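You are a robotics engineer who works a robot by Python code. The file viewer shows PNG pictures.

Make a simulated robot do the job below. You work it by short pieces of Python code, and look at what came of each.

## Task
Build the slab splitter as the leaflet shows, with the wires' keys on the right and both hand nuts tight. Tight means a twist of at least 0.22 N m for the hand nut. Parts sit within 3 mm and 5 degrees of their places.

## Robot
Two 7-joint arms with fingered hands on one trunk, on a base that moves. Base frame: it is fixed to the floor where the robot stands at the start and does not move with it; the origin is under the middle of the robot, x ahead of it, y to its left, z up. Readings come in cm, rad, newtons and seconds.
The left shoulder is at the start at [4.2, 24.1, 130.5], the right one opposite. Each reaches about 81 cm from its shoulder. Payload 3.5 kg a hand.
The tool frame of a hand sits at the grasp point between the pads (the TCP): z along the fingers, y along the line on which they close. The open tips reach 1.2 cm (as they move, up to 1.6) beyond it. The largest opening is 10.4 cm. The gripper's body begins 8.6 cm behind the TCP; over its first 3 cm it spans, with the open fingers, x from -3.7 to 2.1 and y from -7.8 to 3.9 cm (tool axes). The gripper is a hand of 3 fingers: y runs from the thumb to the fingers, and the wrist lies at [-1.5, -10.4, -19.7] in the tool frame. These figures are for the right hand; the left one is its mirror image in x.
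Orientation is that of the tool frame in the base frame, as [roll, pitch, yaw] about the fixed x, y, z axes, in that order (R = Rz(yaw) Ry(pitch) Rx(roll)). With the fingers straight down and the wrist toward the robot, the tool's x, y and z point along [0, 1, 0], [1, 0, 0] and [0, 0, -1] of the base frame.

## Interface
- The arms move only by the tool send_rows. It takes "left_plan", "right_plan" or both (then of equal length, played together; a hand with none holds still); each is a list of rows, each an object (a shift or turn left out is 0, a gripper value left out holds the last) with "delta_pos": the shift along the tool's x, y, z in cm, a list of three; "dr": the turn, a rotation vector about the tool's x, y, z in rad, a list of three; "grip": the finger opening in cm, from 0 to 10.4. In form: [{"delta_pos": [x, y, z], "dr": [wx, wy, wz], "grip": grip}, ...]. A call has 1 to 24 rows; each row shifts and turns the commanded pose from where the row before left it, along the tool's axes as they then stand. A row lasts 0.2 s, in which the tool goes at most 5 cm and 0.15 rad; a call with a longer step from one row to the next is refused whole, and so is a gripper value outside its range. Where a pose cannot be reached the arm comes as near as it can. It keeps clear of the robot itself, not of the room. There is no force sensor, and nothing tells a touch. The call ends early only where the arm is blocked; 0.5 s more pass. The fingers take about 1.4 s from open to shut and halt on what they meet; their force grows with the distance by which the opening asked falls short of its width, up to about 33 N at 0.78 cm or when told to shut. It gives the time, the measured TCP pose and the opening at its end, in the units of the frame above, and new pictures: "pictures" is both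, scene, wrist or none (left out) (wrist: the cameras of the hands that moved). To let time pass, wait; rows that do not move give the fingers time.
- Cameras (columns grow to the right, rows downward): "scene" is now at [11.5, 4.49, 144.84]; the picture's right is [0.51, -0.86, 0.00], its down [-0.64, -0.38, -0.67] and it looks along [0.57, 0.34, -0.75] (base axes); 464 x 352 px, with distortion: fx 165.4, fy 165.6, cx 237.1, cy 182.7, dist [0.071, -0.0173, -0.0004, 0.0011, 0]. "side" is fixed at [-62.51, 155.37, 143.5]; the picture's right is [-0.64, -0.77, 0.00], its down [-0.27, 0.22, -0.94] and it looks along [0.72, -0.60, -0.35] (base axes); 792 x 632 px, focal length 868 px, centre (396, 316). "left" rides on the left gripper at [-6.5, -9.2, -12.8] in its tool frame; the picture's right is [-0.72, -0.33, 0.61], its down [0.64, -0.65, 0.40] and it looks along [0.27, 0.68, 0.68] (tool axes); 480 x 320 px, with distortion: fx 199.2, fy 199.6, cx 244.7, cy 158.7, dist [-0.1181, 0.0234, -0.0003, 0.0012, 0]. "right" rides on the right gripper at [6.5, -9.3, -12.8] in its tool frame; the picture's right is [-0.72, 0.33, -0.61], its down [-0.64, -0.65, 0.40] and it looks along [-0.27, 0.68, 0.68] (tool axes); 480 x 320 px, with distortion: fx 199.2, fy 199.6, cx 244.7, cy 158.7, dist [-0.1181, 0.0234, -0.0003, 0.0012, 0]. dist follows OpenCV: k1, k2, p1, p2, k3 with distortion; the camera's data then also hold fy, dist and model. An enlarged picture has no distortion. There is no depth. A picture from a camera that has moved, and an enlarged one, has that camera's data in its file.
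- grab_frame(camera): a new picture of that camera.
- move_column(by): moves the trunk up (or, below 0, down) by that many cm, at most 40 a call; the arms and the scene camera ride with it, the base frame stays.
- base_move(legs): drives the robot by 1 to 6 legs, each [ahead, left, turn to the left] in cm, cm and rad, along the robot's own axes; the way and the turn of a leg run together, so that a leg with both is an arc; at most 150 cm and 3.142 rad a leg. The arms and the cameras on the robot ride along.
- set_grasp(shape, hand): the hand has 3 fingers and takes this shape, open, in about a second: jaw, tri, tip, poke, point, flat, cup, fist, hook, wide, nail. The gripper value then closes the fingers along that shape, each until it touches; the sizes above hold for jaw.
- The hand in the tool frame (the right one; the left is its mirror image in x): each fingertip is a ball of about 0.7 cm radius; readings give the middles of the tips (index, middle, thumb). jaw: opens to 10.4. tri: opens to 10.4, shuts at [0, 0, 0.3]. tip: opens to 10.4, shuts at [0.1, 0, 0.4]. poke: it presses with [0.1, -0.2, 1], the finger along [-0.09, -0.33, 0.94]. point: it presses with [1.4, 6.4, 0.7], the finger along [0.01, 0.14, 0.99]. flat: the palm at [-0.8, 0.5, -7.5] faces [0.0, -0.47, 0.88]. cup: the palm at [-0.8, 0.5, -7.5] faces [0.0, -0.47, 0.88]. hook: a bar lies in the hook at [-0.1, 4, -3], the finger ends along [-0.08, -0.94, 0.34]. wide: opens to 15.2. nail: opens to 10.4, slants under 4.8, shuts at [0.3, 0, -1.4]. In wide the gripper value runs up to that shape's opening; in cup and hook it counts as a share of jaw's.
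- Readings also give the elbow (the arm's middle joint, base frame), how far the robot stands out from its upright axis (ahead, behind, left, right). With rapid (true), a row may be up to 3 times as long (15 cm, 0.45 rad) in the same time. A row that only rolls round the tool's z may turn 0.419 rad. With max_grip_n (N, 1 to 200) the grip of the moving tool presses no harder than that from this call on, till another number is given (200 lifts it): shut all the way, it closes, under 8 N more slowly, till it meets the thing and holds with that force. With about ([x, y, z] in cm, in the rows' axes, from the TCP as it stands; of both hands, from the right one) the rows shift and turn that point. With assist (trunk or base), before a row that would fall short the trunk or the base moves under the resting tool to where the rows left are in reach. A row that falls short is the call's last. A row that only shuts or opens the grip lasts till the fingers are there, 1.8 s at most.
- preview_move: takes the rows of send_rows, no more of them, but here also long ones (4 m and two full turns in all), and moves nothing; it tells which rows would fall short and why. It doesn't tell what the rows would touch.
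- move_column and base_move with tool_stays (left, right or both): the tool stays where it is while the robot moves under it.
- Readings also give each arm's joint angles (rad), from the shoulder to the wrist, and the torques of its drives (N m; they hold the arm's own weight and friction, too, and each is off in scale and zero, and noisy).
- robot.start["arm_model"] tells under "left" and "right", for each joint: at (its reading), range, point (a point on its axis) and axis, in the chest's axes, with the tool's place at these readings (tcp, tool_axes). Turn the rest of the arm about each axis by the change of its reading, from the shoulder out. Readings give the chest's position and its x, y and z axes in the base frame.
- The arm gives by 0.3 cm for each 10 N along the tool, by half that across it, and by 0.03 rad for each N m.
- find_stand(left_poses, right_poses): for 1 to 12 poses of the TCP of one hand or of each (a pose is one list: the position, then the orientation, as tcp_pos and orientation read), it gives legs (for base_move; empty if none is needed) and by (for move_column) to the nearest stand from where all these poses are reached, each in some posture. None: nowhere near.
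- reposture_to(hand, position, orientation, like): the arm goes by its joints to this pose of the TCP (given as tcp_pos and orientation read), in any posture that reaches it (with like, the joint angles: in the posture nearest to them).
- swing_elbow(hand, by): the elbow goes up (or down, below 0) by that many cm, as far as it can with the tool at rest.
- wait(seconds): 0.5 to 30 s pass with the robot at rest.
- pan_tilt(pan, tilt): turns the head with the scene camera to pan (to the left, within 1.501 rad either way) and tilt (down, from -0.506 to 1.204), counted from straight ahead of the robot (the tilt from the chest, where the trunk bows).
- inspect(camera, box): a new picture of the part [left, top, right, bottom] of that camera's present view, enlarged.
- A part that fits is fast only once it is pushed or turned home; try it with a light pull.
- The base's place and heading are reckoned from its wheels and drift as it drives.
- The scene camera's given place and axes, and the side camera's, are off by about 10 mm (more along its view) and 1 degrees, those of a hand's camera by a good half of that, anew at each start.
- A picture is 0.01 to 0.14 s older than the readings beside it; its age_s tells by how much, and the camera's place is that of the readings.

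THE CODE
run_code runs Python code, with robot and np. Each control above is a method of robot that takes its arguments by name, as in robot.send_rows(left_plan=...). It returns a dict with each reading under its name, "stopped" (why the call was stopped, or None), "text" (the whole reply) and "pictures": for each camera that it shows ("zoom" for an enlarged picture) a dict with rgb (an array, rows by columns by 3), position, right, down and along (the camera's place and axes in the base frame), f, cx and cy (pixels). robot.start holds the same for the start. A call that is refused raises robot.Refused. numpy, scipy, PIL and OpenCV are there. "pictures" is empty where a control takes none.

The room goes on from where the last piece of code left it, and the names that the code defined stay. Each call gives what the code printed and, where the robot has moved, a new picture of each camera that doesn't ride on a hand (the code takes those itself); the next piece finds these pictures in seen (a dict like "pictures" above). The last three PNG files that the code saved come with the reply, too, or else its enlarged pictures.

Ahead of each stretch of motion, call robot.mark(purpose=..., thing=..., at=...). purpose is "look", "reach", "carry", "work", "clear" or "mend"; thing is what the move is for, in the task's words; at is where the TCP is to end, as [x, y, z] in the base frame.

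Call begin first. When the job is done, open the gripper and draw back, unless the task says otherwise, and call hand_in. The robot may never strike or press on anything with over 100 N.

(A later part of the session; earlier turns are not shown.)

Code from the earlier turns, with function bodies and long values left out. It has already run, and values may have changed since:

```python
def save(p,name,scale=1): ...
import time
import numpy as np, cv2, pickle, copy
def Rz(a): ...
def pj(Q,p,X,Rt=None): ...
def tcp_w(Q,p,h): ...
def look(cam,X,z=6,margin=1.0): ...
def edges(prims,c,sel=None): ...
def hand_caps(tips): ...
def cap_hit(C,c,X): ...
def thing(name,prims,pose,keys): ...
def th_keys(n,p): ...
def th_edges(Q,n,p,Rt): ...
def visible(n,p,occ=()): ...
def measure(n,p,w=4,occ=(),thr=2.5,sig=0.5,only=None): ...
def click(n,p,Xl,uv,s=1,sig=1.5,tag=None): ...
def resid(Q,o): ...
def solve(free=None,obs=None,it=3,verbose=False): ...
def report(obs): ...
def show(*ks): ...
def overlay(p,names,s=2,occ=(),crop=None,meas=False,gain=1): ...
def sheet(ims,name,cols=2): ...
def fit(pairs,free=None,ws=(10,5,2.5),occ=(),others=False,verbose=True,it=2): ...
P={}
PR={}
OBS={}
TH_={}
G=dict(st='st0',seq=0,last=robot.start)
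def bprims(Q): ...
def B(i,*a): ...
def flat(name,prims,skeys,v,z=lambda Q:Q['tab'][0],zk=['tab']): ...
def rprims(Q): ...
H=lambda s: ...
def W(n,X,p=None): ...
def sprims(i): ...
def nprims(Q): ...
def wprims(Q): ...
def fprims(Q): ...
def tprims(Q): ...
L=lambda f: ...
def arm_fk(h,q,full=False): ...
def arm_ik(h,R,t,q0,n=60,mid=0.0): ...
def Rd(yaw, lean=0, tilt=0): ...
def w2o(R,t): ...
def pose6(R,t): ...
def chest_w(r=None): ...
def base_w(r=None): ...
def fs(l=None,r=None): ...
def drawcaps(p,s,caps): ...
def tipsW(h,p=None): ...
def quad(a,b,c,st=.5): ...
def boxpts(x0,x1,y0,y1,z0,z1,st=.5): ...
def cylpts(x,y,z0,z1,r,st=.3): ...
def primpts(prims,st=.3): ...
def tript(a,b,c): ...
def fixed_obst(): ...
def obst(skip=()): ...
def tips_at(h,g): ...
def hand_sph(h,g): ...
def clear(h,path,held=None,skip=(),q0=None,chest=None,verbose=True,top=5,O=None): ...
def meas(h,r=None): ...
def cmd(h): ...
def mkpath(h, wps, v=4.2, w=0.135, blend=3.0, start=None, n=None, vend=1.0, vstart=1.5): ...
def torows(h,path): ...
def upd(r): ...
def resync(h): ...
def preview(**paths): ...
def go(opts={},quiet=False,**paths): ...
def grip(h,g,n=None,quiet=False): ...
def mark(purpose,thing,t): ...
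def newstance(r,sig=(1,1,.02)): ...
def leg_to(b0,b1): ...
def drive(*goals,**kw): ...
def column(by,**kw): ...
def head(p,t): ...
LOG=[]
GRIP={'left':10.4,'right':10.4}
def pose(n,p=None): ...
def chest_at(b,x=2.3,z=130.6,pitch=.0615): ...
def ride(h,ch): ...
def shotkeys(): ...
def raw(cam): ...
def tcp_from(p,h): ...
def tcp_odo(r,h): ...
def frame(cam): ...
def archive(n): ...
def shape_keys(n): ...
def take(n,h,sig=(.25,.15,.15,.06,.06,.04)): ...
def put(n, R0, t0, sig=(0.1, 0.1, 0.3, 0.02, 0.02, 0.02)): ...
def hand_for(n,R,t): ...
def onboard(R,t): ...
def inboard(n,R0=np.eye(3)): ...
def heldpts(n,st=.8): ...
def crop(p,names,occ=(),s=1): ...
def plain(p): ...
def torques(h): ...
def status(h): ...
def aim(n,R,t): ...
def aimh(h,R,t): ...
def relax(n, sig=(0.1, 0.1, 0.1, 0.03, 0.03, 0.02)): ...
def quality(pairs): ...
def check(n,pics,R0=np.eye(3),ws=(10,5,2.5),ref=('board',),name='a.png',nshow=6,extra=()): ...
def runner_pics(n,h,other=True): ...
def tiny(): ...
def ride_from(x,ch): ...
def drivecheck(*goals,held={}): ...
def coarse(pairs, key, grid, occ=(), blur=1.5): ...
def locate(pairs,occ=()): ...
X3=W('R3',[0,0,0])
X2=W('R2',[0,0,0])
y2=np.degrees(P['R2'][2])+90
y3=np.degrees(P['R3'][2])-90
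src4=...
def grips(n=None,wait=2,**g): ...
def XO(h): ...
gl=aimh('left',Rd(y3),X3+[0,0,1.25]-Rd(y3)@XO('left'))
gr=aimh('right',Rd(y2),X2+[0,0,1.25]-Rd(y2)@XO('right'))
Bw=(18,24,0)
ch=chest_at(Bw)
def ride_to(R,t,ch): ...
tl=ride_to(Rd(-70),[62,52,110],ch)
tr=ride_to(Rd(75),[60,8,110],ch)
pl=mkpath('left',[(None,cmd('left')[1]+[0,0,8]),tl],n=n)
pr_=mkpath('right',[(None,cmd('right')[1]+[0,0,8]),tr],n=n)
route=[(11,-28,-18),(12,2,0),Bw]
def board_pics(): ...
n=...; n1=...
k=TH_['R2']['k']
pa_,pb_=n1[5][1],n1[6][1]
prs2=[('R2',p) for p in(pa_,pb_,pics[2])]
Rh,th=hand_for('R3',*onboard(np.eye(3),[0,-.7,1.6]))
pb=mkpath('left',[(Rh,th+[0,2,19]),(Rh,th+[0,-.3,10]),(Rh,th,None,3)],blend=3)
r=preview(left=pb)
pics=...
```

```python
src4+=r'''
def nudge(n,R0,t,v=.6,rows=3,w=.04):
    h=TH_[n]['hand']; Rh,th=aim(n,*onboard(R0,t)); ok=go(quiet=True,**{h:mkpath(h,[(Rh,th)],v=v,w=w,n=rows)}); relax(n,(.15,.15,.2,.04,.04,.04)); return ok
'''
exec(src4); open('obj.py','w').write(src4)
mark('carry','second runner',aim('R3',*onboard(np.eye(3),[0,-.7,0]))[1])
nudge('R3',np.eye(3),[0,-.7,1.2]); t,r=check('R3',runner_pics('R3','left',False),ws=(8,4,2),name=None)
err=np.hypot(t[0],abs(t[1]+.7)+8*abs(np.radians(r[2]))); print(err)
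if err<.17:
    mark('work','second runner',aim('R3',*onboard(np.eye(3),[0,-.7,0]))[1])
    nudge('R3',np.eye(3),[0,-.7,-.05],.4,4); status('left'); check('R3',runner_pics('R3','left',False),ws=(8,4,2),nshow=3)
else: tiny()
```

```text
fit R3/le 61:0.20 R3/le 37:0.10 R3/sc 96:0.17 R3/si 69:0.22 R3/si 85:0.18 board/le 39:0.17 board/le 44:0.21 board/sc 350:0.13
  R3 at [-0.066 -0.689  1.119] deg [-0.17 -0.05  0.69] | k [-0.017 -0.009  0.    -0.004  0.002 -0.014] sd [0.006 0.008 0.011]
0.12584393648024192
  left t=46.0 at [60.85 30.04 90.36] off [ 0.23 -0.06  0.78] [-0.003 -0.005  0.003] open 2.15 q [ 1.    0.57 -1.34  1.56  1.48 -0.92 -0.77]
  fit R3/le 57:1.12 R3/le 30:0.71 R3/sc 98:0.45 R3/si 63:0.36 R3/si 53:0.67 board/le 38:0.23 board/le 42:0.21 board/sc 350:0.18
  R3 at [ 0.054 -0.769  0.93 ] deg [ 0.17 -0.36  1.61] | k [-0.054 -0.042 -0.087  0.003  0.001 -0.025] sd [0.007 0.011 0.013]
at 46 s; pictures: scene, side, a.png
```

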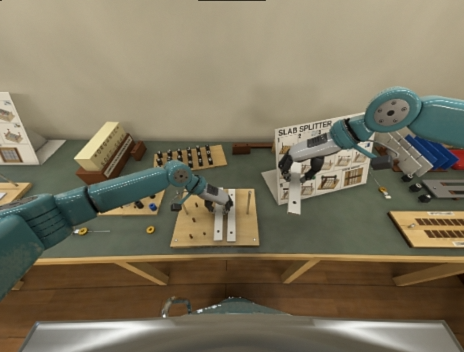

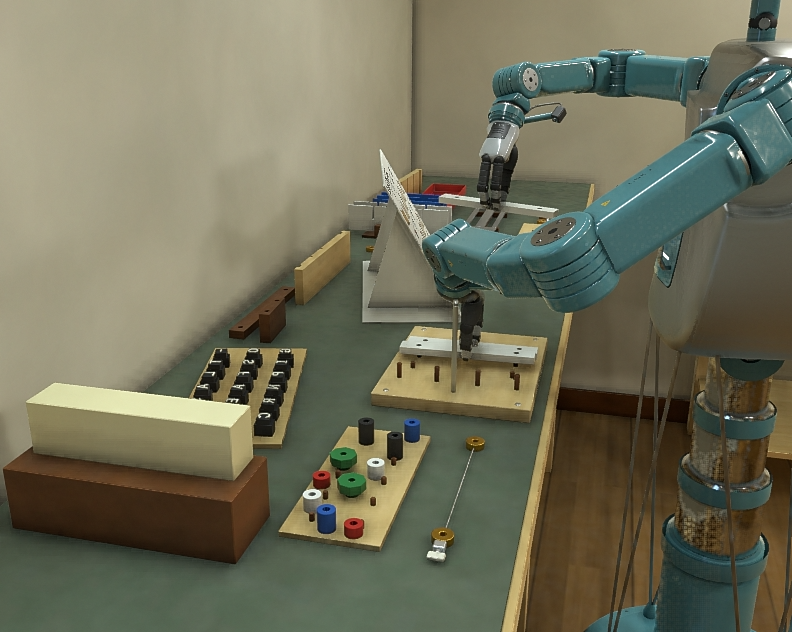

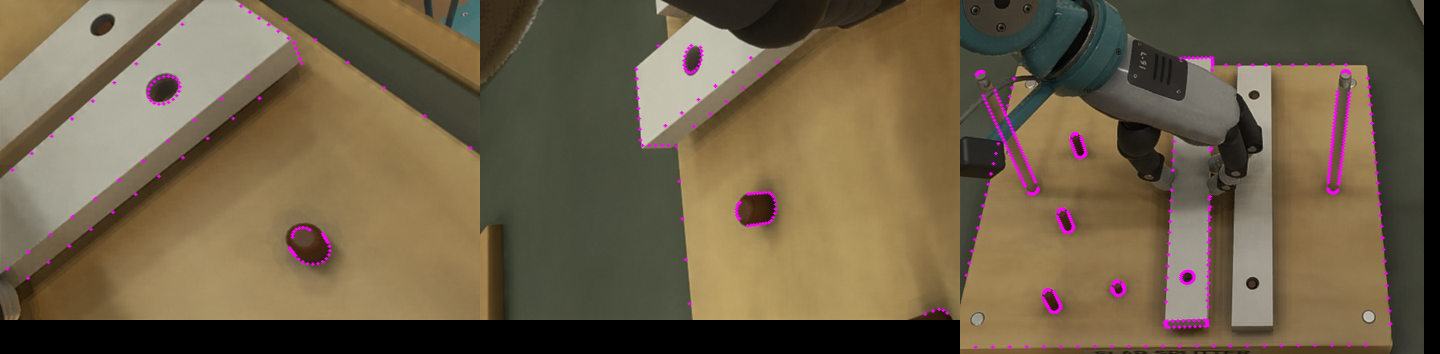

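```python
pics=runner_pics('R3','left',False)+[look('right',W('R3',[0,0,0]),3.5)]; k=TH_['R3']['k']; PR[k][1][:]=[.3,.3,.4,.15,.06,.06]
print(coarse([('R3',p) for p in pics[:5]],k,{0:(.2,5),1:(.3,7),2:(.4,9),3:(.16,9),4:(.03,5),5:(.04,7)},blur=1))
t,r=check('R3',pics,ws=(5,3,2),name=None); print(G['last']['left_fingertips'],torques('left'))
g2=look('left',tipsW('left'),4); g3=look('side',W('board',[0,11.5,13]))
sheet([crop(pics[0],['R3']),crop(pics[3],['R3']),crop(pics[4],['R3']),plain(g2),plain(pics[5]),plain(g3)],'a.png',3)
```

```text
[ 0.    -0.1   -0.1    0.     0.    -0.013]
  fit R3/le 62:0.25 R3/le 47:0.13 R3/sc 100:0.17 R3/si 71:0.17 R3/si 85:0.15 R3/ri 128:0.15 board/le 39:0.17 board/le 44:0.25 board/sc 353:0.14 board/ri 256:0.25
  R3 at [ 0.037 -0.741  1.022] deg [-0.71  0.02  1.96] | k [-0.062 -0.088 -0.165 -0.012 -0.006 -0.031] sd [0.006 0.007 0.01 ]
[[-0.67, 1.68, 0.29], [1.09, 1.58, 0.3], [-0.13, -2.14, 0.32]] [ 5.76  1.05 -0.04 -0.79 -0.96  0.04 -0.26]
at 46 s; pictures: a.png
```

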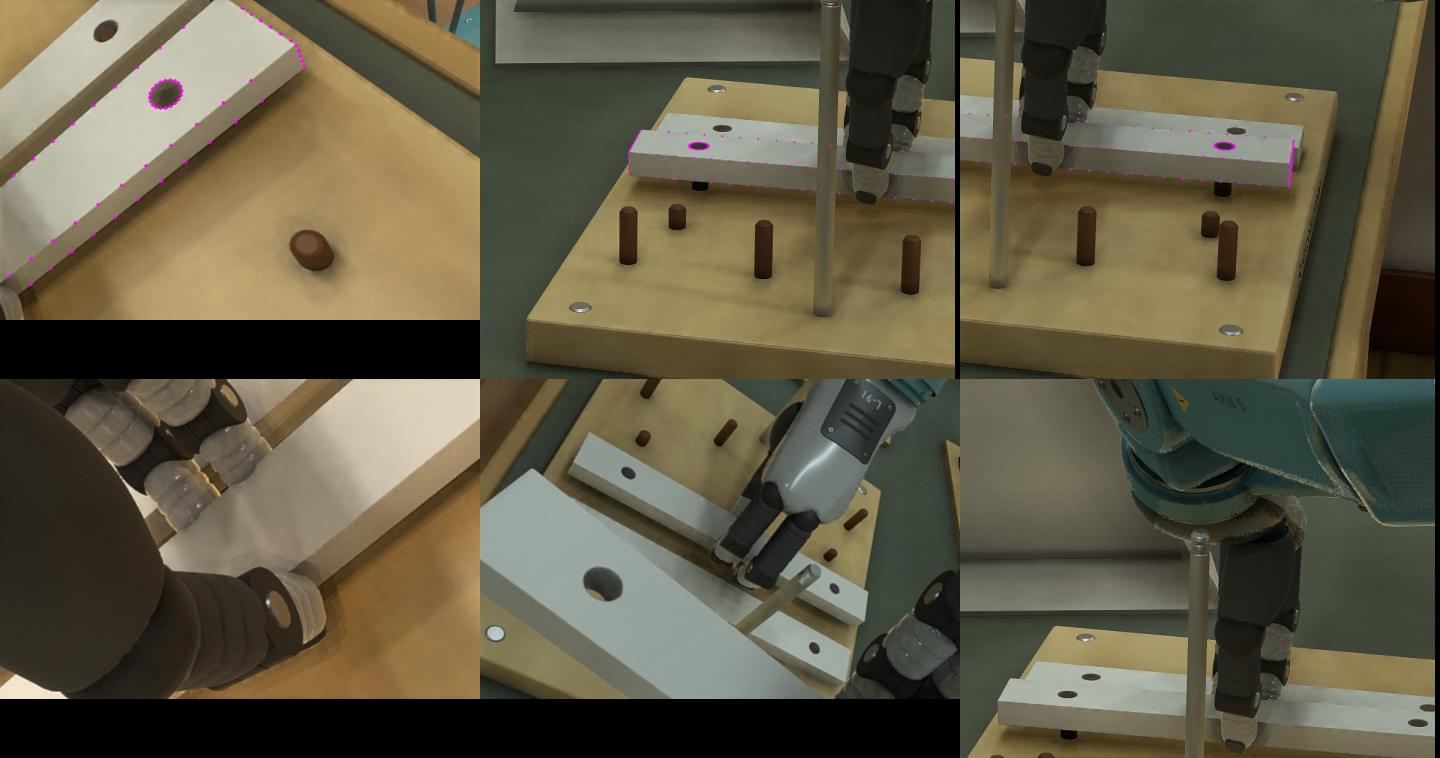

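```python
Rh,th=hand_for('R3',*onboard(np.eye(3),[0,-.7,1.2])); th=th+[-.05,0,.1]
mark('mend','second runner',th); Rc,tc=cmd('left')
go(left=mkpath('left',[(Rc,np.r_[tc[:2],th[2]]),(Rh,th)],v=.6,w=.03,blend=0)); relax('R3',(.15,.15,.2,.04,.04,.05))
pics=runner_pics('R3','left',False); k=TH_['R3']['k']
coarse([('R3',p) for p in pics[:5]],k,{1:(.2,5),2:(.2,5),4:(.03,5),5:(.05,11)},blur=1)
t,r=check('R3',pics,ws=(6,3,2),name=None); tiny()
for r in LOG[-9:]: print(r['time_s'],r['left_opening'],r['left_fingertips'],r['right_opening'],r['right_fingertips'])
```

```text
left t=47.0 at [60.74 30.08 90.41] off [ 0.04 -0.01 -0.23] [ 0.001  0.003 -0.001] open 2.12 q [ 1.01  0.57 -1.34  1.56  1.5  -0.95 -0.8 ]
  fit R3/le 64:0.23 R3/le 47:0.13 R3/sc 97:0.15 R3/si 72:0.21 R3/si 85:0.14 board/le 39:0.16 board/le 45:0.25 board/sc 354:0.12
  R3 at [ 0.043 -0.66   1.107] deg [ 0.02 -0.56  0.23] | k [ 0.016  0.013  0.115  0.001  0.012 -0.002] sd [0.006 0.008 0.011]
28.2 4.35 [[-0.63, 2.75, 0.5], [1.11, 2.87, 0.35], [-0.02, -3.02, 0.33]] 4.38 [[0.61, 2.74, 0.4], [-1.1, 2.89, 0.4], [0.04, -3.0, 0.28]]
29.3 4.02 [[-0.48, 2.61, 0.46], [1.12, 2.71, 0.44], [-0.02, -2.75, 0.36]] 4.06 [[0.63, 2.73, 0.44], [-1.12, 2.71, 0.36], [-0.01, -2.84, 0.26]]
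31.6 2.14 [[-0.59, 1.73, 0.43], [1.17, 1.75, 0.41], [-0.09, -2.03, 0.29]] 2.19 [[0.53, 1.65, 0.48], [-1.09, 1.76, 0.32], [0.04, -2.02, 0.29]]
34.4 2.15 [[-0.59, 1.73, 0.43], [1.17, 1.75, 0.41], [-0.09, -2.03, 0.29]] 2.18 [[0.53, 1.65, 0.48], [-1.09, 1.76, 0.32], [0.12, -1.94, 0.15]]
40.4 2.13 [[-0.59, 1.73, 0.43], [1.2, 1.74, 0.3], [-0.09, -2.03, 0.29]] 2.1 [[0.53, 1.65, 0.48], [-1.05, 1.81, 0.4], [0.11, -2.01, 0.38]]
43.8 2.09 [[-0.7, 1.75, 0.38], [1.2, 1.74, 0.3], [0.09, -2.05, 0.32]] 2.14 [[0.57, 1.6, 0.38], [-1.03, 1.69, 0.33], [0.06, -2.1, 0.26]]
44.9 2.07 [[-0.7, 1.75, 0.38], [1.2, 1.74, 0.3], [0.02, -2.05, 0.31]] 2.14 [[0.57, 1.6, 0.38], [-1.03, 1.69, 0.33], [0.06, -2.1, 0.26]]
46.0 2.15 [[-0.67, 1.68, 0.29], [1.09, 1.58, 0.3], [-0.13, -2.14, 0.32]] 2.14 [[0.57, 1.6, 0.38], [-1.03, 1.69, 0.33], [0.06, -2.1, 0.26]]
47.0 2.12 [[-0.67, 1.68, 0.29], [1.16, 1.75, 0.39], [-0.13, -2.14, 0.32]] 2.14 [[0.57, 1.62, 0.34], [-1.03, 1.69, 0.33], [0.07, -1.95, 0.28]]
at 47 s; pictures: scene, side, a.png
```

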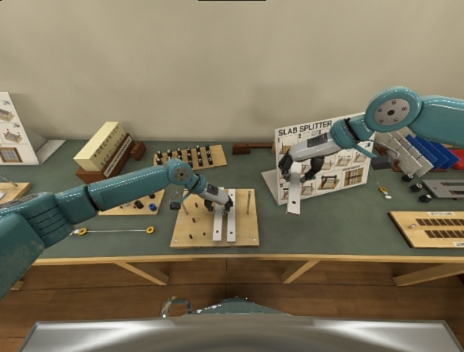

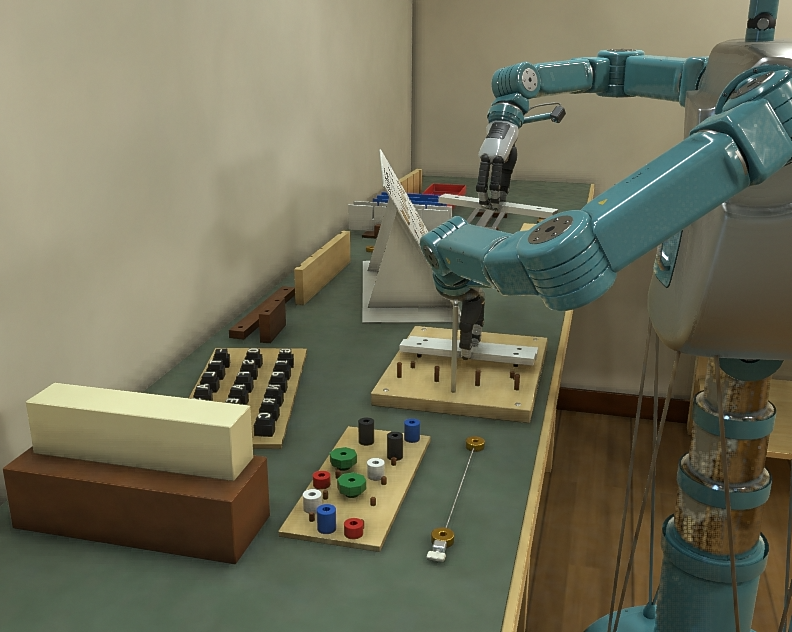

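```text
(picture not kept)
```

```python
mark('work','second runner',aim('R3',*onboard(np.eye(3),[0,-.7,0]))[1])
nudge('R3',np.eye(3),[0,-.7,.55],.5,2); pics=runner_pics('R3','left',False); k=TH_['R3']['k']
coarse([('R3',p) for p in pics[:5]],k,{1:(.2,5),2:(.3,7),4:(.03,5),5:(.04,9)},blur=1)
t,r=check('R3',pics,ws=(6,3,2),name=None)
if t[2]<.75 and abs(r[1])<1.5:
    nudge('R3',np.eye(3),[0,-.7,-.05],.5,2); status('left'); check('R3',runner_pics('R3','left',False),ws=(8,4,2),nshow=3)
else: tiny()
```

```text
fit R3/le 63:0.20 R3/le 47:0.14 R3/sc 98:0.13 R3/si 73:0.21 R3/si 85:0.19 board/le 38:0.15 board/le 45:0.24 board/sc 353:0.13
  R3 at [ 0.008 -0.697  0.465] deg [ 0.53  0.15 -0.24] | k [-0.017  0.032  0.01   0.009 -0.003  0.008] sd [0.006 0.008 0.01 ]
  left t=48.4 at [60.76 29.94 89.53] off [ 0.1  -0.11 -0.04] [-0.004  0.003 -0.   ] open 2.12 q [ 0.99  0.56 -1.34  1.52  1.51 -0.93 -0.83]
  fit R3/le 63:0.16 R3/le 47:0.12 R3/sc 96:0.15 R3/si 73:0.20 R3/si 86:0.19 board/le 38:0.15 board/le 40:0.25 board/sc 367:0.14
  R3 at [ 0.036 -0.735  0.169] deg [-0.11  0.08 -0.06] | k [-0.003 -0.003  0.003  0.001 -0.    -0.002] sd [0.006 0.008 0.011]
at 48 s; pictures: scene, side, a.png
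```

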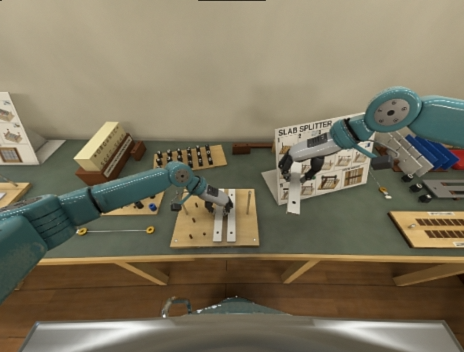

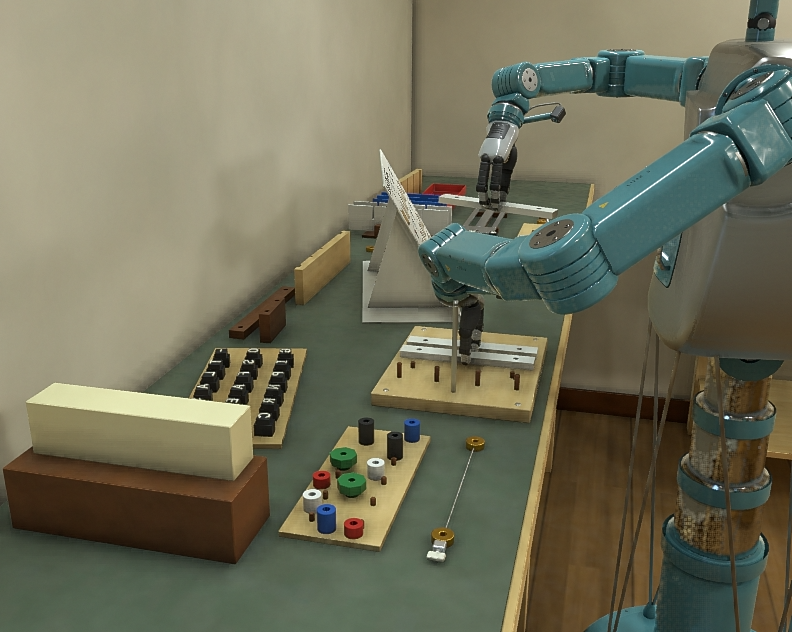

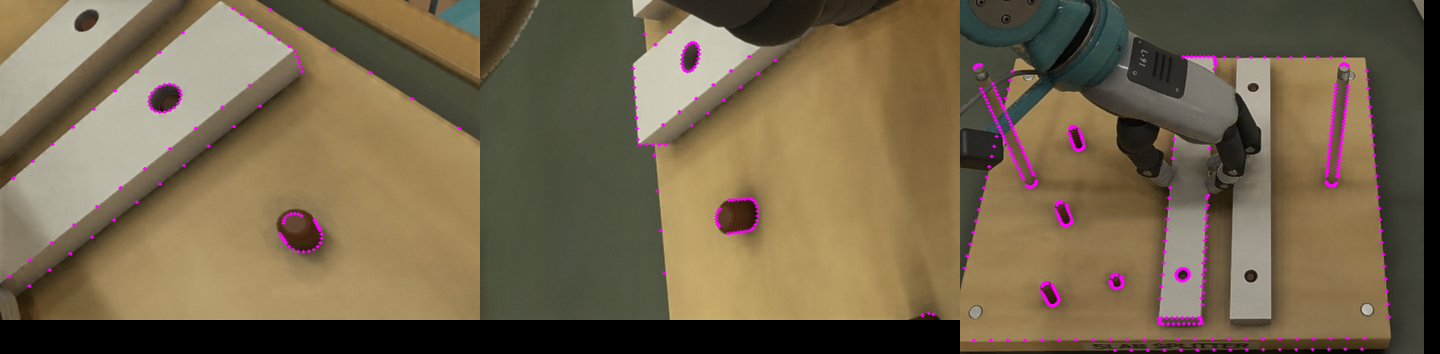

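```python
t0=cmd('left')[1]; mark('clear','second runner',[62,55,110])
grip('left',3.3); put('R3',np.eye(3),[0,-.7,0])
pc=mkpath('left',[(None,t0+[0,0,5]),(None,t0+[0,1.5,17]),(Rd(-65),[63,56,110],4.0)],blend=3); clear('left',pc)
Rh,th=hand_for('R2',*onboard(np.eye(3),[0,4.0,1.6]))
pb=mkpath('right',[(Rh,th+[0,-2,19]),(Rh,th+[0,0,10]),(Rh,th,None,3)],blend=3); clear('right',pb,heldpts('R2'),top=6)
d=len(pc)-5; pb2=[(*cmd('right'),GRIP['right'])]*d+pb; r=preview(left=pc,right=pb2)
print(min(np.linalg.norm(a[1]-b[1]) for a,b in zip(pc+[pc[-1]]*30,pb2)))
if 'every row is in reach' in r['text']:
    mark('carry','third runner',th); go(left=pc,right=pb2); relax('R2',(.15,.15,.2,.04,.04,.05)); k=TH_['R2']['k']
    pics=runner_pics('R2','right',False)+[look('left',W('R2',[0,0,0]),4)]
    coarse([('R2',p) for p in pics],k,{0:(.2,5),1:(.2,5),2:(.2,5),4:(.03,5),5:(.05,9)},blur=1)
    check('R2',pics,ws=(8,4,2))
```

```text
grip left 3.48 [[-0.76, 2.19, 0.41], [1.0, 1.99, 0.3], [-0.1, -2.64, 0.2]] None
left rows 12 ik err 0.00 limit (0.65, 4) q [ 1.12  1.24 -0.96  1.74  1.85 -1.22 -0.73] elbow [ 34.  76. 126.] | [('R1', 0.8, 'middle', 0), ('R3', 1.0, 'thumb', 0), ('board', 1.8, 'index', 0), ('board', 2.4, 'flange', 0), ('table', 4.0, 'index', 0)]
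right rows 14 ik err 0.00 limit (0.46, 2) q [ 1.08  0.06 -1.41  1.19  1.38 -0.9  -0.6 ] elbow [ 48.   1. 115.] | [('board', 0.6, 'HELD', 13), ('board', 1.9, 'middle', 13), ('R3', 2.0, 'HELD', 13), ('R3', 2.3, 'thumb', 13), ('board', 2.9, 'palm', 12), ('table', 3.8, 'HELD', 13)]
preview: every row is in reach ; left fingertips at the last pose, as now bent (base frame): [[18.8, 80.3, 109.5], [19.5, 81.8, 109.6], [14.9, 83.1, 109.7]] ; right fingertips at the last pose, as now bent (base frame): [[26.3, 64.6, 90.8], [27.6, 65.6, 90.9], [28.9, 62.0, 90.8]]
22.542525634609586
  left t=54.8 at [ 63.21  55.98 109.91] off [ 0.21 -0.02 -0.09] [-0.003 -0.001  0.001] open 3.76 q [ 1.21  1.25 -1.08  1.73  1.89 -1.18 -0.75]
  right t=54.8 at [60.7  35.18 91.15] off [-0.05  0.15 -0.13] [-0.002  0.001 -0.002] open 2.14 q [ 1.27  0.04 -1.73  1.18  1.67 -0.7  -0.6 ]
  fit R2/ri 64:0.17 R2/ri 37:0.13 R2/sc 82:0.09 R2/si 71:0.29 R2/si 86:0.18 R2/le 121:0.16 board/ri 64:0.18 board/ri 2:0.82 board/sc 274:0.15 board/le 232:0.26
  R2 at [-0.051  4.071  1.547] deg [ 0.23 -0.75 -0.02] | k [ 0.02  -0.059  0.002 -0.007 -0.013 -0.002] sd [0.008 0.008 0.012]
at 55 s; pictures: scene, side, a.png
```

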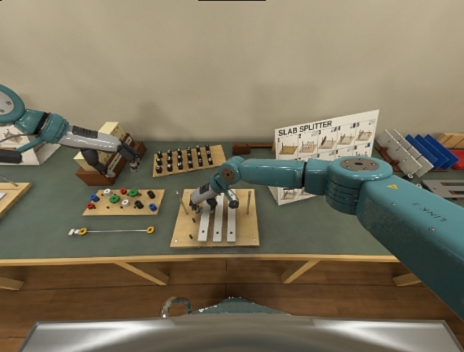

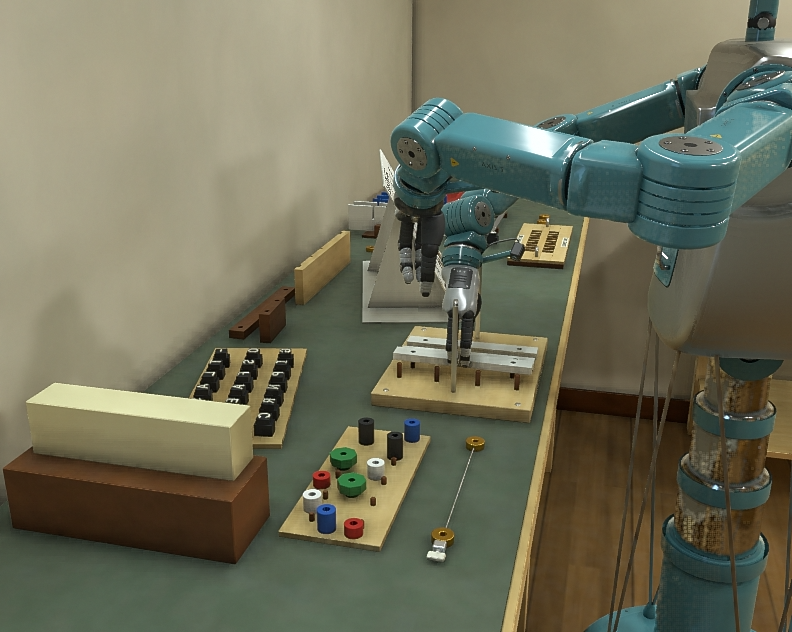

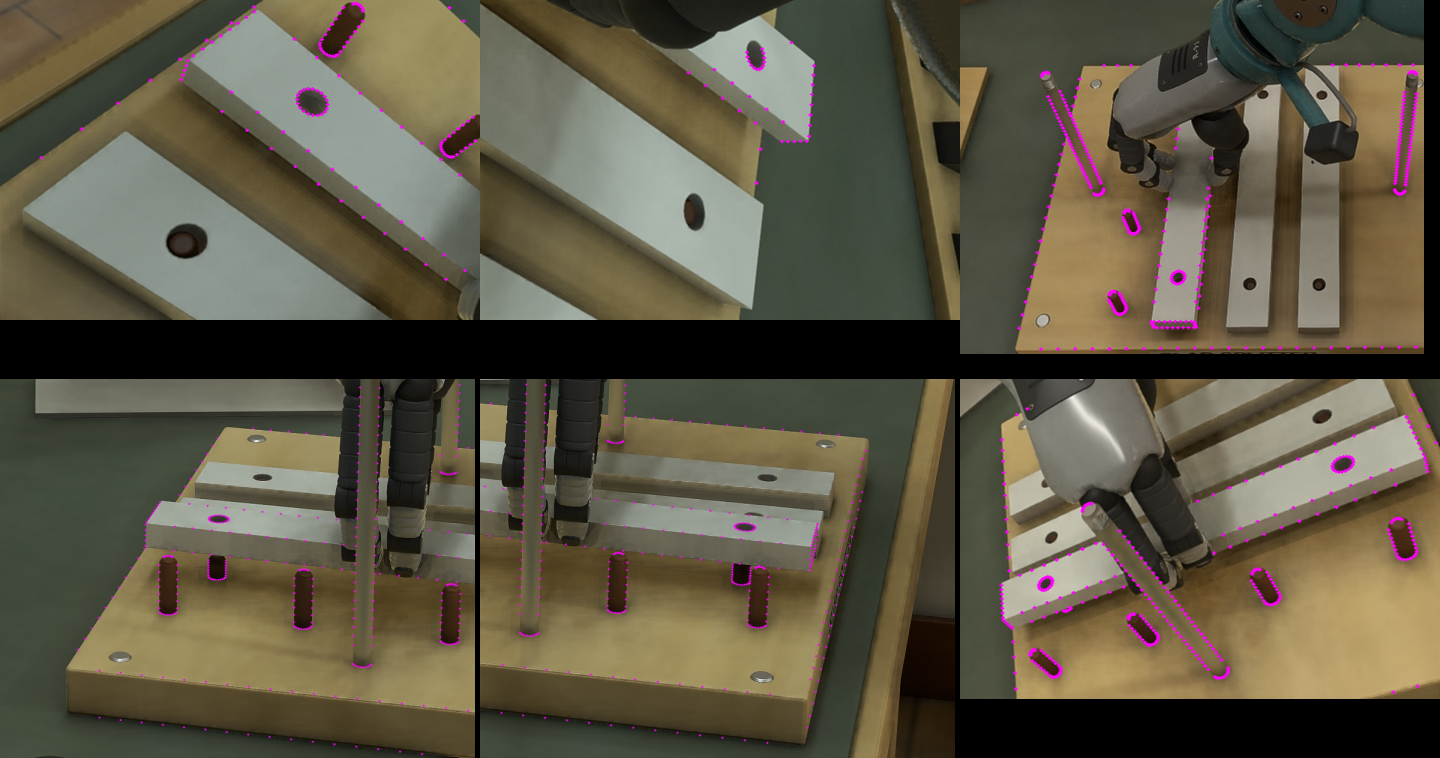

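```python
mark('work','third runner',aim('R2',*onboard(np.eye(3),[0,4,0]))[1])
Ra,ta=aim('R2',*onboard(np.eye(3),[0,4,1.25])); Rb,tb=aim('R2',*onboard(np.eye(3),[0,4,.6]))
go(right=mkpath('right',[(Ra,ta),(Rb,tb)],v=.4,w=.03,blend=0),quiet=True); relax('R2',(.15,.15,.2,.04,.04,.05)); k=TH_['R2']['k']
pics=runner_pics('R2','right',False)+[look('left',W('R2',[0,0,0]),4)]
coarse([('R2',p) for p in pics],k,{1:(.2,5),2:(.3,7),4:(.03,5),5:(.04,9)},blur=1)
t,r=check('R2',pics,ws=(6,3,2),name=None)
if t[2]<.8 and abs(r[1])<1.5:
    nudge('R2',np.eye(3),[0,4,-.1],.5,2); status('right'); check('R2',runner_pics('R2','right',False),ws=(8,4,2),name=None)
tiny()
```

```text
fit R2/ri 64:0.19 R2/ri 35:0.13 R2/sc 82:0.07 R2/si 69:0.18 R2/si 84:0.17 R2/le 120:0.16 board/ri 43:0.17 board/ri 2:0.91 board/sc 278:0.15 board/le 228:0.26
  R2 at [0.04  3.955 0.617] deg [-0.41  0.33  0.11] | k [-0.009  0.09  -0.015  0.01   0.005 -0.003] sd [0.008 0.009 0.012]
  right t=56.3 at [60.92 35.06 89.66] off [0.14 0.07 0.05] [-0.008  0.007 -0.001] open 2.16 q [ 1.23  0.03 -1.71  1.11  1.69 -0.7  -0.66]
  fit R2/ri 64:0.19 R2/ri 36:0.10 R2/sc 82:0.09 R2/si 64:0.22 R2/si 80:0.21 board/ri 36:0.09 board/ri 2:0.91 board/sc 286:0.15
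  R2 at [0.051 4.033 0.027] deg [-0.31  0.01  0.04] | k [ 0.008  0.001 -0.001 -0.002 -0.006  0.002] sd [0.008 0.009 0.012]
at 56 s; pictures: scene, side, a.png
```

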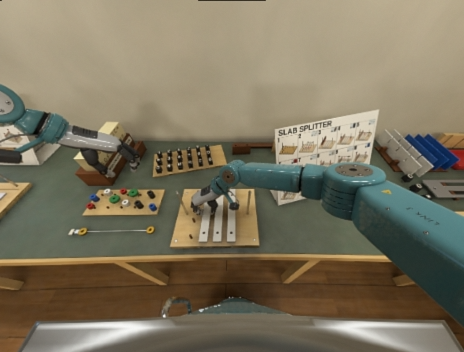

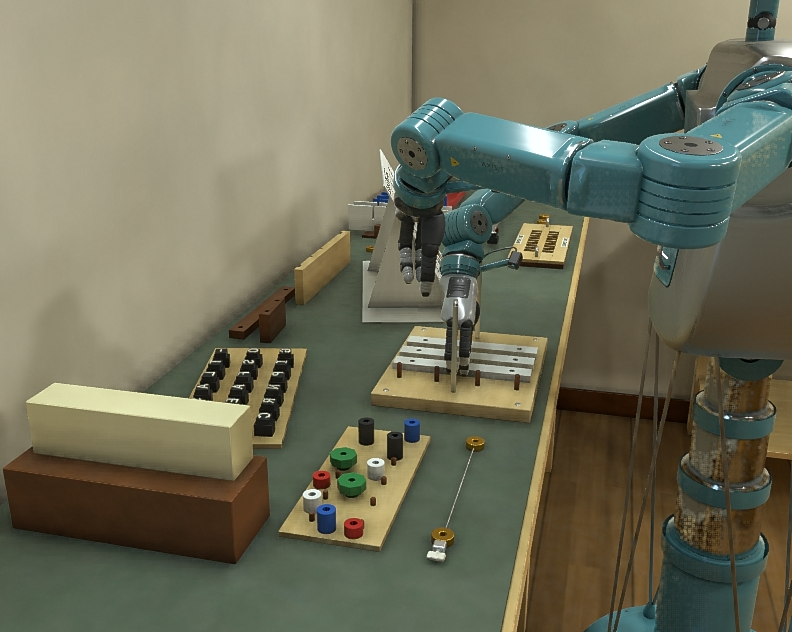

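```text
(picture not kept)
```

```python
t0=time.time(); solve(it=1); print(time.time()-t0,len(OBS)); show('left','right','scene','side','board','tab','F1','F2','T','W1','bs')
ps=look('scene',[90,78,93],4); save(ps,'a.png',2)
def ride_pose(x,ch0,ch1): return ch1[0]@ch0[0].T@x[0],ch1[0]@ch0[0].T@(np.array(x[1])-ch0[1])+ch1[1],x[2]
B1=(24,14,-40); ch1=chest_at(B1); XF=W('F1',[0,0,0]); yf=np.degrees(P['F1'][2])+90
hov=(Rd(yf),np.array([92,26,108.]),3.6); s=ride_pose(hov,ch1,chest_w()); print(s[1])
q=clear('left',mkpath('left',[s])); pa=mkpath('left',[(None,XF+[0,1,14]),(None,XF+[0,0,4.4])],start=hov); q=clear('left',pa,chest=ch1,q0=q,skip=['F1'])
held=(primpts(fprims(P),1)@Rz(P['F1'][2]).T-[0,0,4.4])@Rd(yf); Xp=W('board',[6.2,8.3,4.4])
pb=mkpath('left',[(None,XF+[0,2,14]),(Rd(-80),Xp+[6,0,14]),(Rd(-90),Xp+[0,0,8]),(None,Xp)],start=(*pa[-1][:2],1.6)); q=clear('left',pb,held,chest=ch1,q0=q,skip=['F1'],top=7)
B2=(23,64,-55); ch2=chest_at(B2); XG=W('F2',[0,0,0]); yg=np.degrees(P['F2'][2])-90
for tl in (-20,20):
    Rg=Rd(yg,-15,tl); print(Rg@[1.5,-10.4,-19.7])
    pa=mkpath('left',[(None,XG+[0,0,4.4])],start=(Rg,XG+[0,-1,16],3.2)); clear('left',pa,chest=ch2,skip=['F2'])
```

```text
26.969223022460938 217
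left [ 0.113 -0.121 -0.592 -0.002 -0.001 -0.006  0.   ] +- [0.027 0.028 0.032 0.001 0.001 0.001 0.001]
right [-0.067 -0.434 -0.895 -0.008 -0.003 -0.007 -0.   ] +- [0.032 0.033 0.047 0.001 0.001 0.001 0.001]
scene [-0.392  0.269 -1.084 -0.005  0.006 -0.004  0.   ] +- [0.054 0.049 0.069 0.001 0.001 0.001 0.001]
side [ 0.791 -0.369  1.467  0.012  0.002 -0.003 -0.001] +- [0.26  0.048 0.132 0.    0.002 0.001 0.001]
board [60.9   30.993  0.   ] +- [0.081 0.081 0.002]
tab [85.999] +- [0.031]
F1 [98.567 20.995 -1.497] +- [0.073 0.122 0.003]
F2 [96.842 72.868 -0.029] +- [0.141 0.126 0.006]
T [104.061  11.643  -1.571] +- [0.069 0.136 0.002]
W1 [55.48  66.463  1.571] +- [0.126 0.08  0.002]
bs [11.945 14.971  2.18  10.1   13.7   11.5   14.735  0.395  8.     1.034  0.387  2.534] +- [0.003 0.006 0.007 0.5   0.5   0.    0.007 0.001 0.    0.005 0.001 0.005]
[ 62.559  76.392 108.076]
left rows 16 ik err 0.00 limit (0.55, 4) q [ 1.03  1.5  -1.03  1.88  0.91 -1.28  1.24] elbow [ 27.  78. 129.] | []
left rows 7 ik err 0.00 limit (0.68, 4) q [ 0.87  1.05 -1.11  1.26  0.65 -0.95  1.25] elbow [ 69.  40. 119.] | [('T', 2.1, 'index', 6), ('table', 3.2, 'index', 6), ('wall', 4.3, 'index', 4), ('wall', 5.8, 'palm', 6), ('leaflet', 7.0, 'camera', 2)]
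left rows 19 ik err 0.00 limit (0.3, 2) q [ 1.6   2.15 -2.22  1.95  2.14 -0.75 -1.57] elbow [ 48.  59. 129.] | [('board', 0.0, 'HELD', 18), ('table', 1.6, 'HELD', 0), ('board', 1.9, 'middle', 18), ('T', 2.7, 'HELD', 0), ('letters', 3.8, 'HELD', 0), ('T', 3.9, 'index', 0), ('board', 3.9, 'palm', 18)]
[ 8.299  5.15  20.077]
left rows 5 ik err 7.77 limit (0.02, 4) q [ 1.05  0.95 -0.18  0.05  1.   -1.64 -1.58] elbow [ 75.  75. 123.] | [('wall', -1.7, 'wrist', 4), ('soap', 0.6, 'thumb', 4), ('soap', 0.6, 'flange', 4), ('table', 2.3, 'middle', 4), ('letters', 2.5, 'index', 4)]
[-5.178  5.273 21.068]
left rows 5 ik err 0.00 limit (0.72, 5) q [ 0.76  1.53 -1.37  1.25  2.14 -0.49 -1.43] elbow [ 72.  89. 128.] | [('soap', 0.4, 'camera', 4), ('soap', 0.6, 'thumb', 4), ('letters', 2.5, 'middle', 4), ('table', 2.5, 'index', 4), ('letters', 6.8, 'palm', 4)]
at 56 s; pictures: a.png
```

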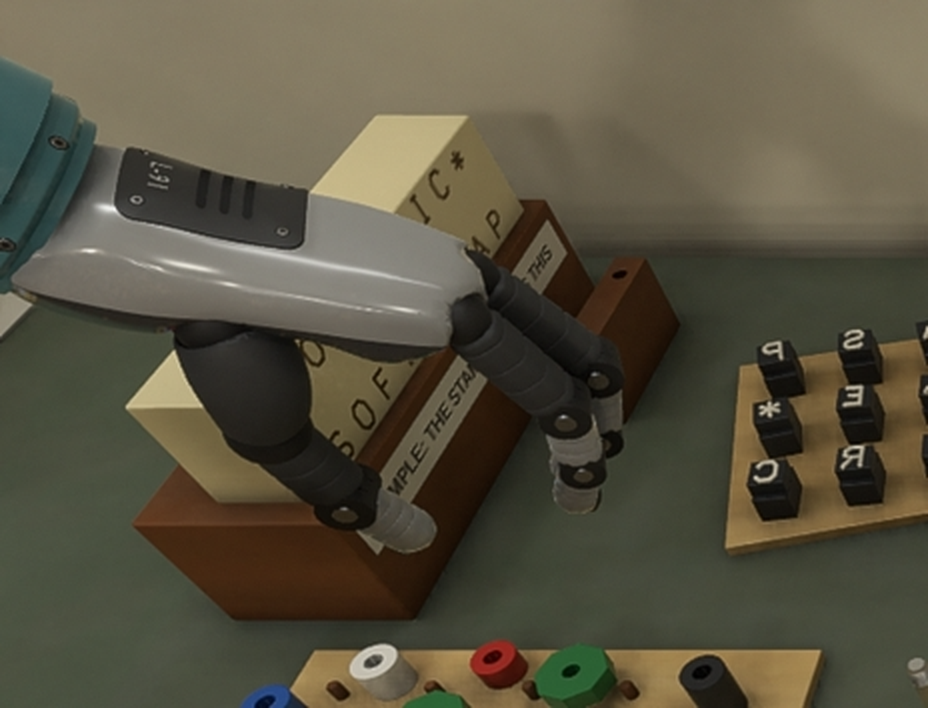

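```python
t0=cmd('right')[1]; mark('clear','third runner',[60,8,110])
grip('right',3.2); put('R2',np.eye(3),[0,4,0])
pc=mkpath('right',[(None,t0+[0,0,5]),(None,t0+[0,-1.5,17]),(Rd(65),[60,8,110],4.0)],blend=3); clear('right',pc)
pl=mkpath('left',[(s[0],s[1],3.8)]); r=preview(left=pl,right=pc)
if 'every row is in reach' in r['text']:
    go(left=pl,right=pc); drivecheck(B1)
    pics=[look('scene',W('board',[0,0,0]),4.5),look('side',W('board',[6,0,0])),look('side',W('board',[-6,0,0]))]
    for n,R0 in(('R1',Rz(np.pi)),('R3',np.eye(3)),('R2',np.eye(3))): check(n,pics,R0,ws=(4,2),name=None)
tiny()
```

```text
grip right 3.12 [[0.53, 2.25, 0.42], [-1.03, 2.22, 0.46], [-0.03, -2.4, 0.28]] None
right rows 12 ik err 0.00 limit (0.46, 2) q [ 1.33  0.99 -1.23  2.06  1.54 -1.08 -0.12] elbow [ 40. -24. 126.] | [('R2', 1.1, 'middle', 0), ('R3', 1.1, 'thumb', 0), ('board', 1.7, 'index', 0), ('board', 2.9, 'palm', 0), ('table', 4.1, 'middle', 0)]
preview: every row is in reach ; left fingertips at the last pose, as now bent (base frame): [[5.9, 100.6, 107.5], [4.2, 100.9, 107.6], [4.4, 95.3, 107.6]] ; right fingertips at the last pose, as now bent (base frame): [[42.2, 43.6, 109.6], [43.9, 43.8, 109.6], [43.8, 39.1, 109.7]]
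  left t=61.2 at [ 62.68  76.51 108.03] off [ 0.13  0.11 -0.05] [-0.001 -0.003  0.003] open 3.71 q [ 1.11  1.5  -1.12  1.87  0.91 -1.27  1.25]
  right t=61.2 at [ 60.18   8.13 110.08] off [0.18 0.13 0.08] [-0.001  0.002  0.004] open 3.97 q [ 1.69  1.01 -1.67  2.05  1.66 -0.87 -0.14]
max a 24.0 [(('left', 'leaflet'), 10.2), (('left', 'soap'), 10.7), (('left', 'wall'), 10.9), (('right', 'board'), 11.1), ((53, -12), 12.4)]
  fit R1/sc 151:0.09 R1/si 49:0.09 R1/si 83:0.14 board/sc 403:0.13
  R1 at [-0.025 -5.452  0.032] deg [-0.17 -0.01  0.01] | k [-0.025 -0.052  0.032 -0.003 -0.     0.   ] sd [0.006 0.016 0.007]
  fit R3/sc 151:0.20 R3/si 52:0.09 R3/si 80:0.12 board/sc 400:0.14
  R3 at [ 0.045 -0.684  0.033] deg [-0.16 -0.04  0.07] | k [ 0.045  0.016  0.033 -0.003 -0.001  0.001] sd [0.006 0.017 0.008]
  fit R2/sc 150:0.12 R2/si 80:0.25 R2/si 88:0.18 board/sc 397:0.14
  R2 at [0.046 4.034 0.028] deg [-0.3  -0.01  0.07] | k [ 0.046  0.034  0.028 -0.005 -0.     0.001] sd [0.006 0.016 0.008]
at 61 s; pictures: scene, side, a.png
```

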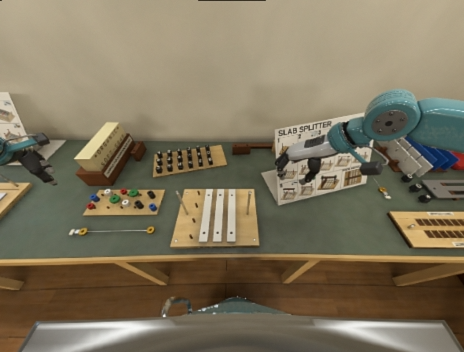

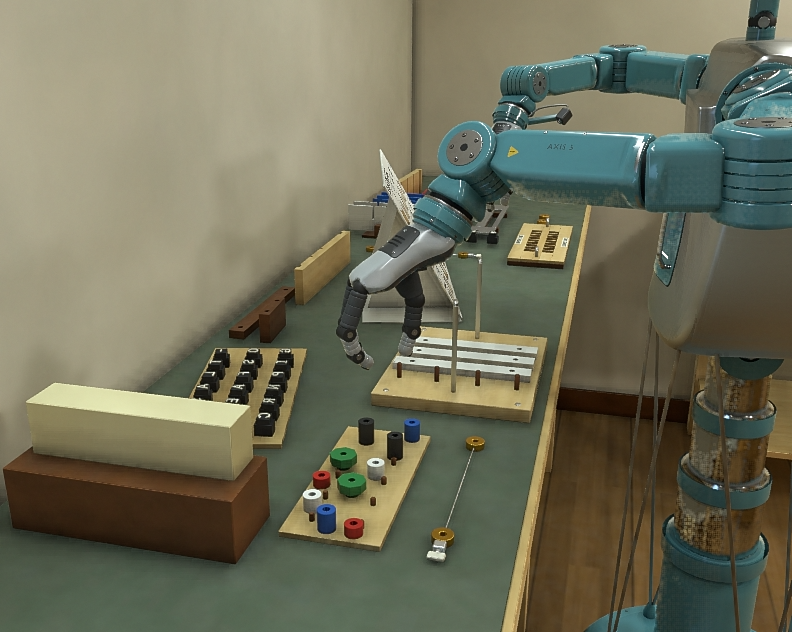

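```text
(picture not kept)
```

```python
ps=look('scene',[92,76,92],4.5); pf2=look('scene',W('F2',[0,0,3])); pf1=look('scene',W('F1',[0,0,3])); prk=look('scene',[68,68,87],5.5)
mark('reach','first fence',XF+[0,0,15]); drive(B1); head(.95,.85)
OCC=['R1','R2','R3','board']
n1=board_pics(); n1+=[(n,n1[0][1]) for n in('R2','R3')]; locate(n1,occ=OCC)
n2=[('F1',look('scene',W('F1',[0,0,3]))),('F1',look('left',W('F1',[0,0,3]),4)),('T',look('left',W('T',[0,0,1]),3))]
sheet([overlay(ps,['F2'],1),crop(n1[0][1],['board'],OCC)]+[crop(p,['F1','T'],['F1']) for n,p in n2],'a.png',3)
```

```text
base [24.303 13.9   -0.696] None []
  fit board/sc 122:0.22 board/sc 204:0.16 R2/sc 86:0.13 R3/sc 84:0.18
  moved by [ 0.  -0.2  0. ] base [24.268 13.608 -0.694]
at 65 s; pictures: scene, side, a.png
```

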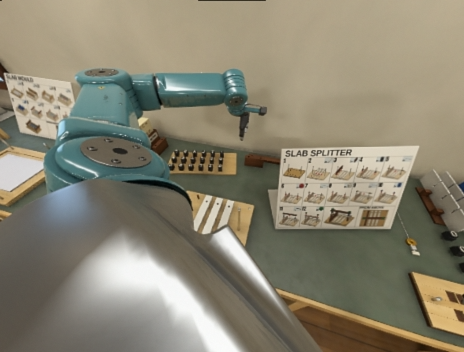

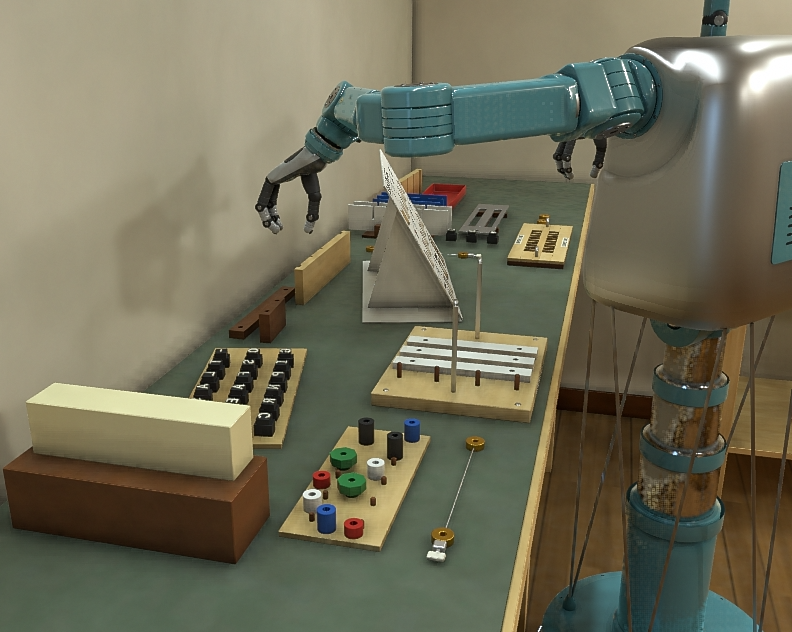

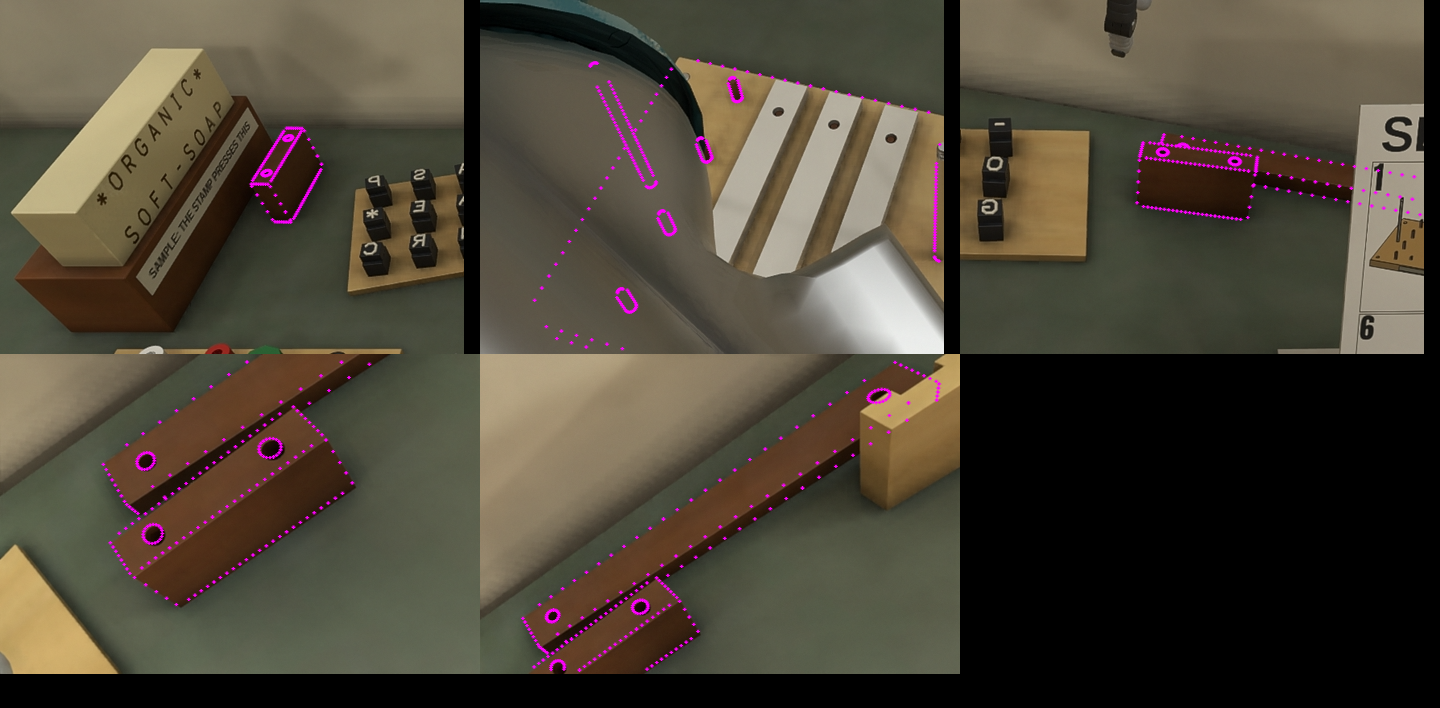

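```python
n2b=[('F1',n2[0][1]),('F1',n2[1][1]),('T',n2[2][1]),('T',n2[1][1]),('F1',pf1),('F2',pf2),('F2',ps)]
fit(n2b,shotkeys()+['F1','T','F2','fs'],ws=(6,3,2),occ=['F1','T'],others=True,verbose=False); quality(n2b); show('F1','T','F2','fs',*shotkeys())
XF=W('F1',[0,0,0]); yf=np.degrees(P['F1'][2])+90; Rg=Rd(yf); Xg=XF+[0,0,4.3]-Rg@XO('left')
pa=mkpath('left',[(Rg,Xg+[0,.5,9],3.6),(Rg,Xg,3.6,2.5)]); clear('left',pa,skip=['F1']); r=preview(left=pa)
if 'every row is in reach' in r['text']:
    mark('reach','first fence',Xg); go(left=pa)
    n3=[('F1',look('left',W('F1',[0,0,3]),2.5)),('F1',look('side',W('F1',[0,0,3]))),('T',look('left',W('T',[6,0,1]),2.5))]
    fit(n3,shotkeys()[1:],ws=(10,5,2.5),occ=['F1'],verbose=False); quality(n3)
    Rw,tw=tcp_w(P,frame('left'),'left'); print('TCP off the grasp point',Rg.T@(tw-Xg))
    sheet([crop(p,[n],['F1']) for n,p in n3],'a.png',3)
```

```text
fit F1/sc 118:0.15 F1/le 138:0.20 T/le 115:0.22 T/le 58:0.22 F1/sc 133:0.20 F2/sc 149:0.11 F2/sc 149:0.10
F1 [98.571 20.997 -1.497] +- [0.007 0.01  0.002]
T [104.06   11.645  -1.571] +- [0.007 0.013 0.001]
F2 [96.826 72.868 -0.029] +- [0.018 0.011 0.003]
fs [4.79  0.993 5.465 0.436] +- [0.009 0.005 0.006 0.007]
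st4 [ 0.785 -0.11  -0.004] +- [0.078 0.103 0.002]
nscene30 [-0.045 -0.02   0.024 -0.001  0.    -0.001] +- [0.077 0.086 0.058 0.001 0.001 0.002]
nleft30 [ 0.046  0.017  0.044 -0.001  0.001  0.   ] +- [0.077 0.086 0.042 0.001 0.001 0.002]
nright30 [0. 0. 0. 0. 0. 0.] +- None
left rows 8 ik err 0.00 limit (0.69, 4) q [ 0.9   1.04 -1.17  1.25  0.66 -0.93  1.26] elbow [ 69.  40. 120.] | [('T', 2.0, 'index', 7), ('table', 3.2, 'index', 7), ('wall', 4.3, 'index', 7), ('wall', 5.8, 'palm', 7), ('leaflet', 6.6, 'camera', 2)]
preview: every row is in reach ; left fingertips at the last pose, as now bent (base frame): [[69.1, 75.9, 89.9], [68.1, 77.3, 89.9], [64.7, 73.0, 90.0]]
  left t=67.4 at [98.77 20.88 90.46] off [ 0.19 -0.    0.17] [-0.004  0.001  0.002] open 3.52 q [ 0.94  1.05 -1.23  1.24  0.68 -0.91  1.27]
  fit F1/le 89:0.22 F1/si 142:0.25 T/le 39:0.23
TCP off the grasp point [ 0.012  0.164 -0.133]
at 67 s; pictures: scene, side, a.png
```

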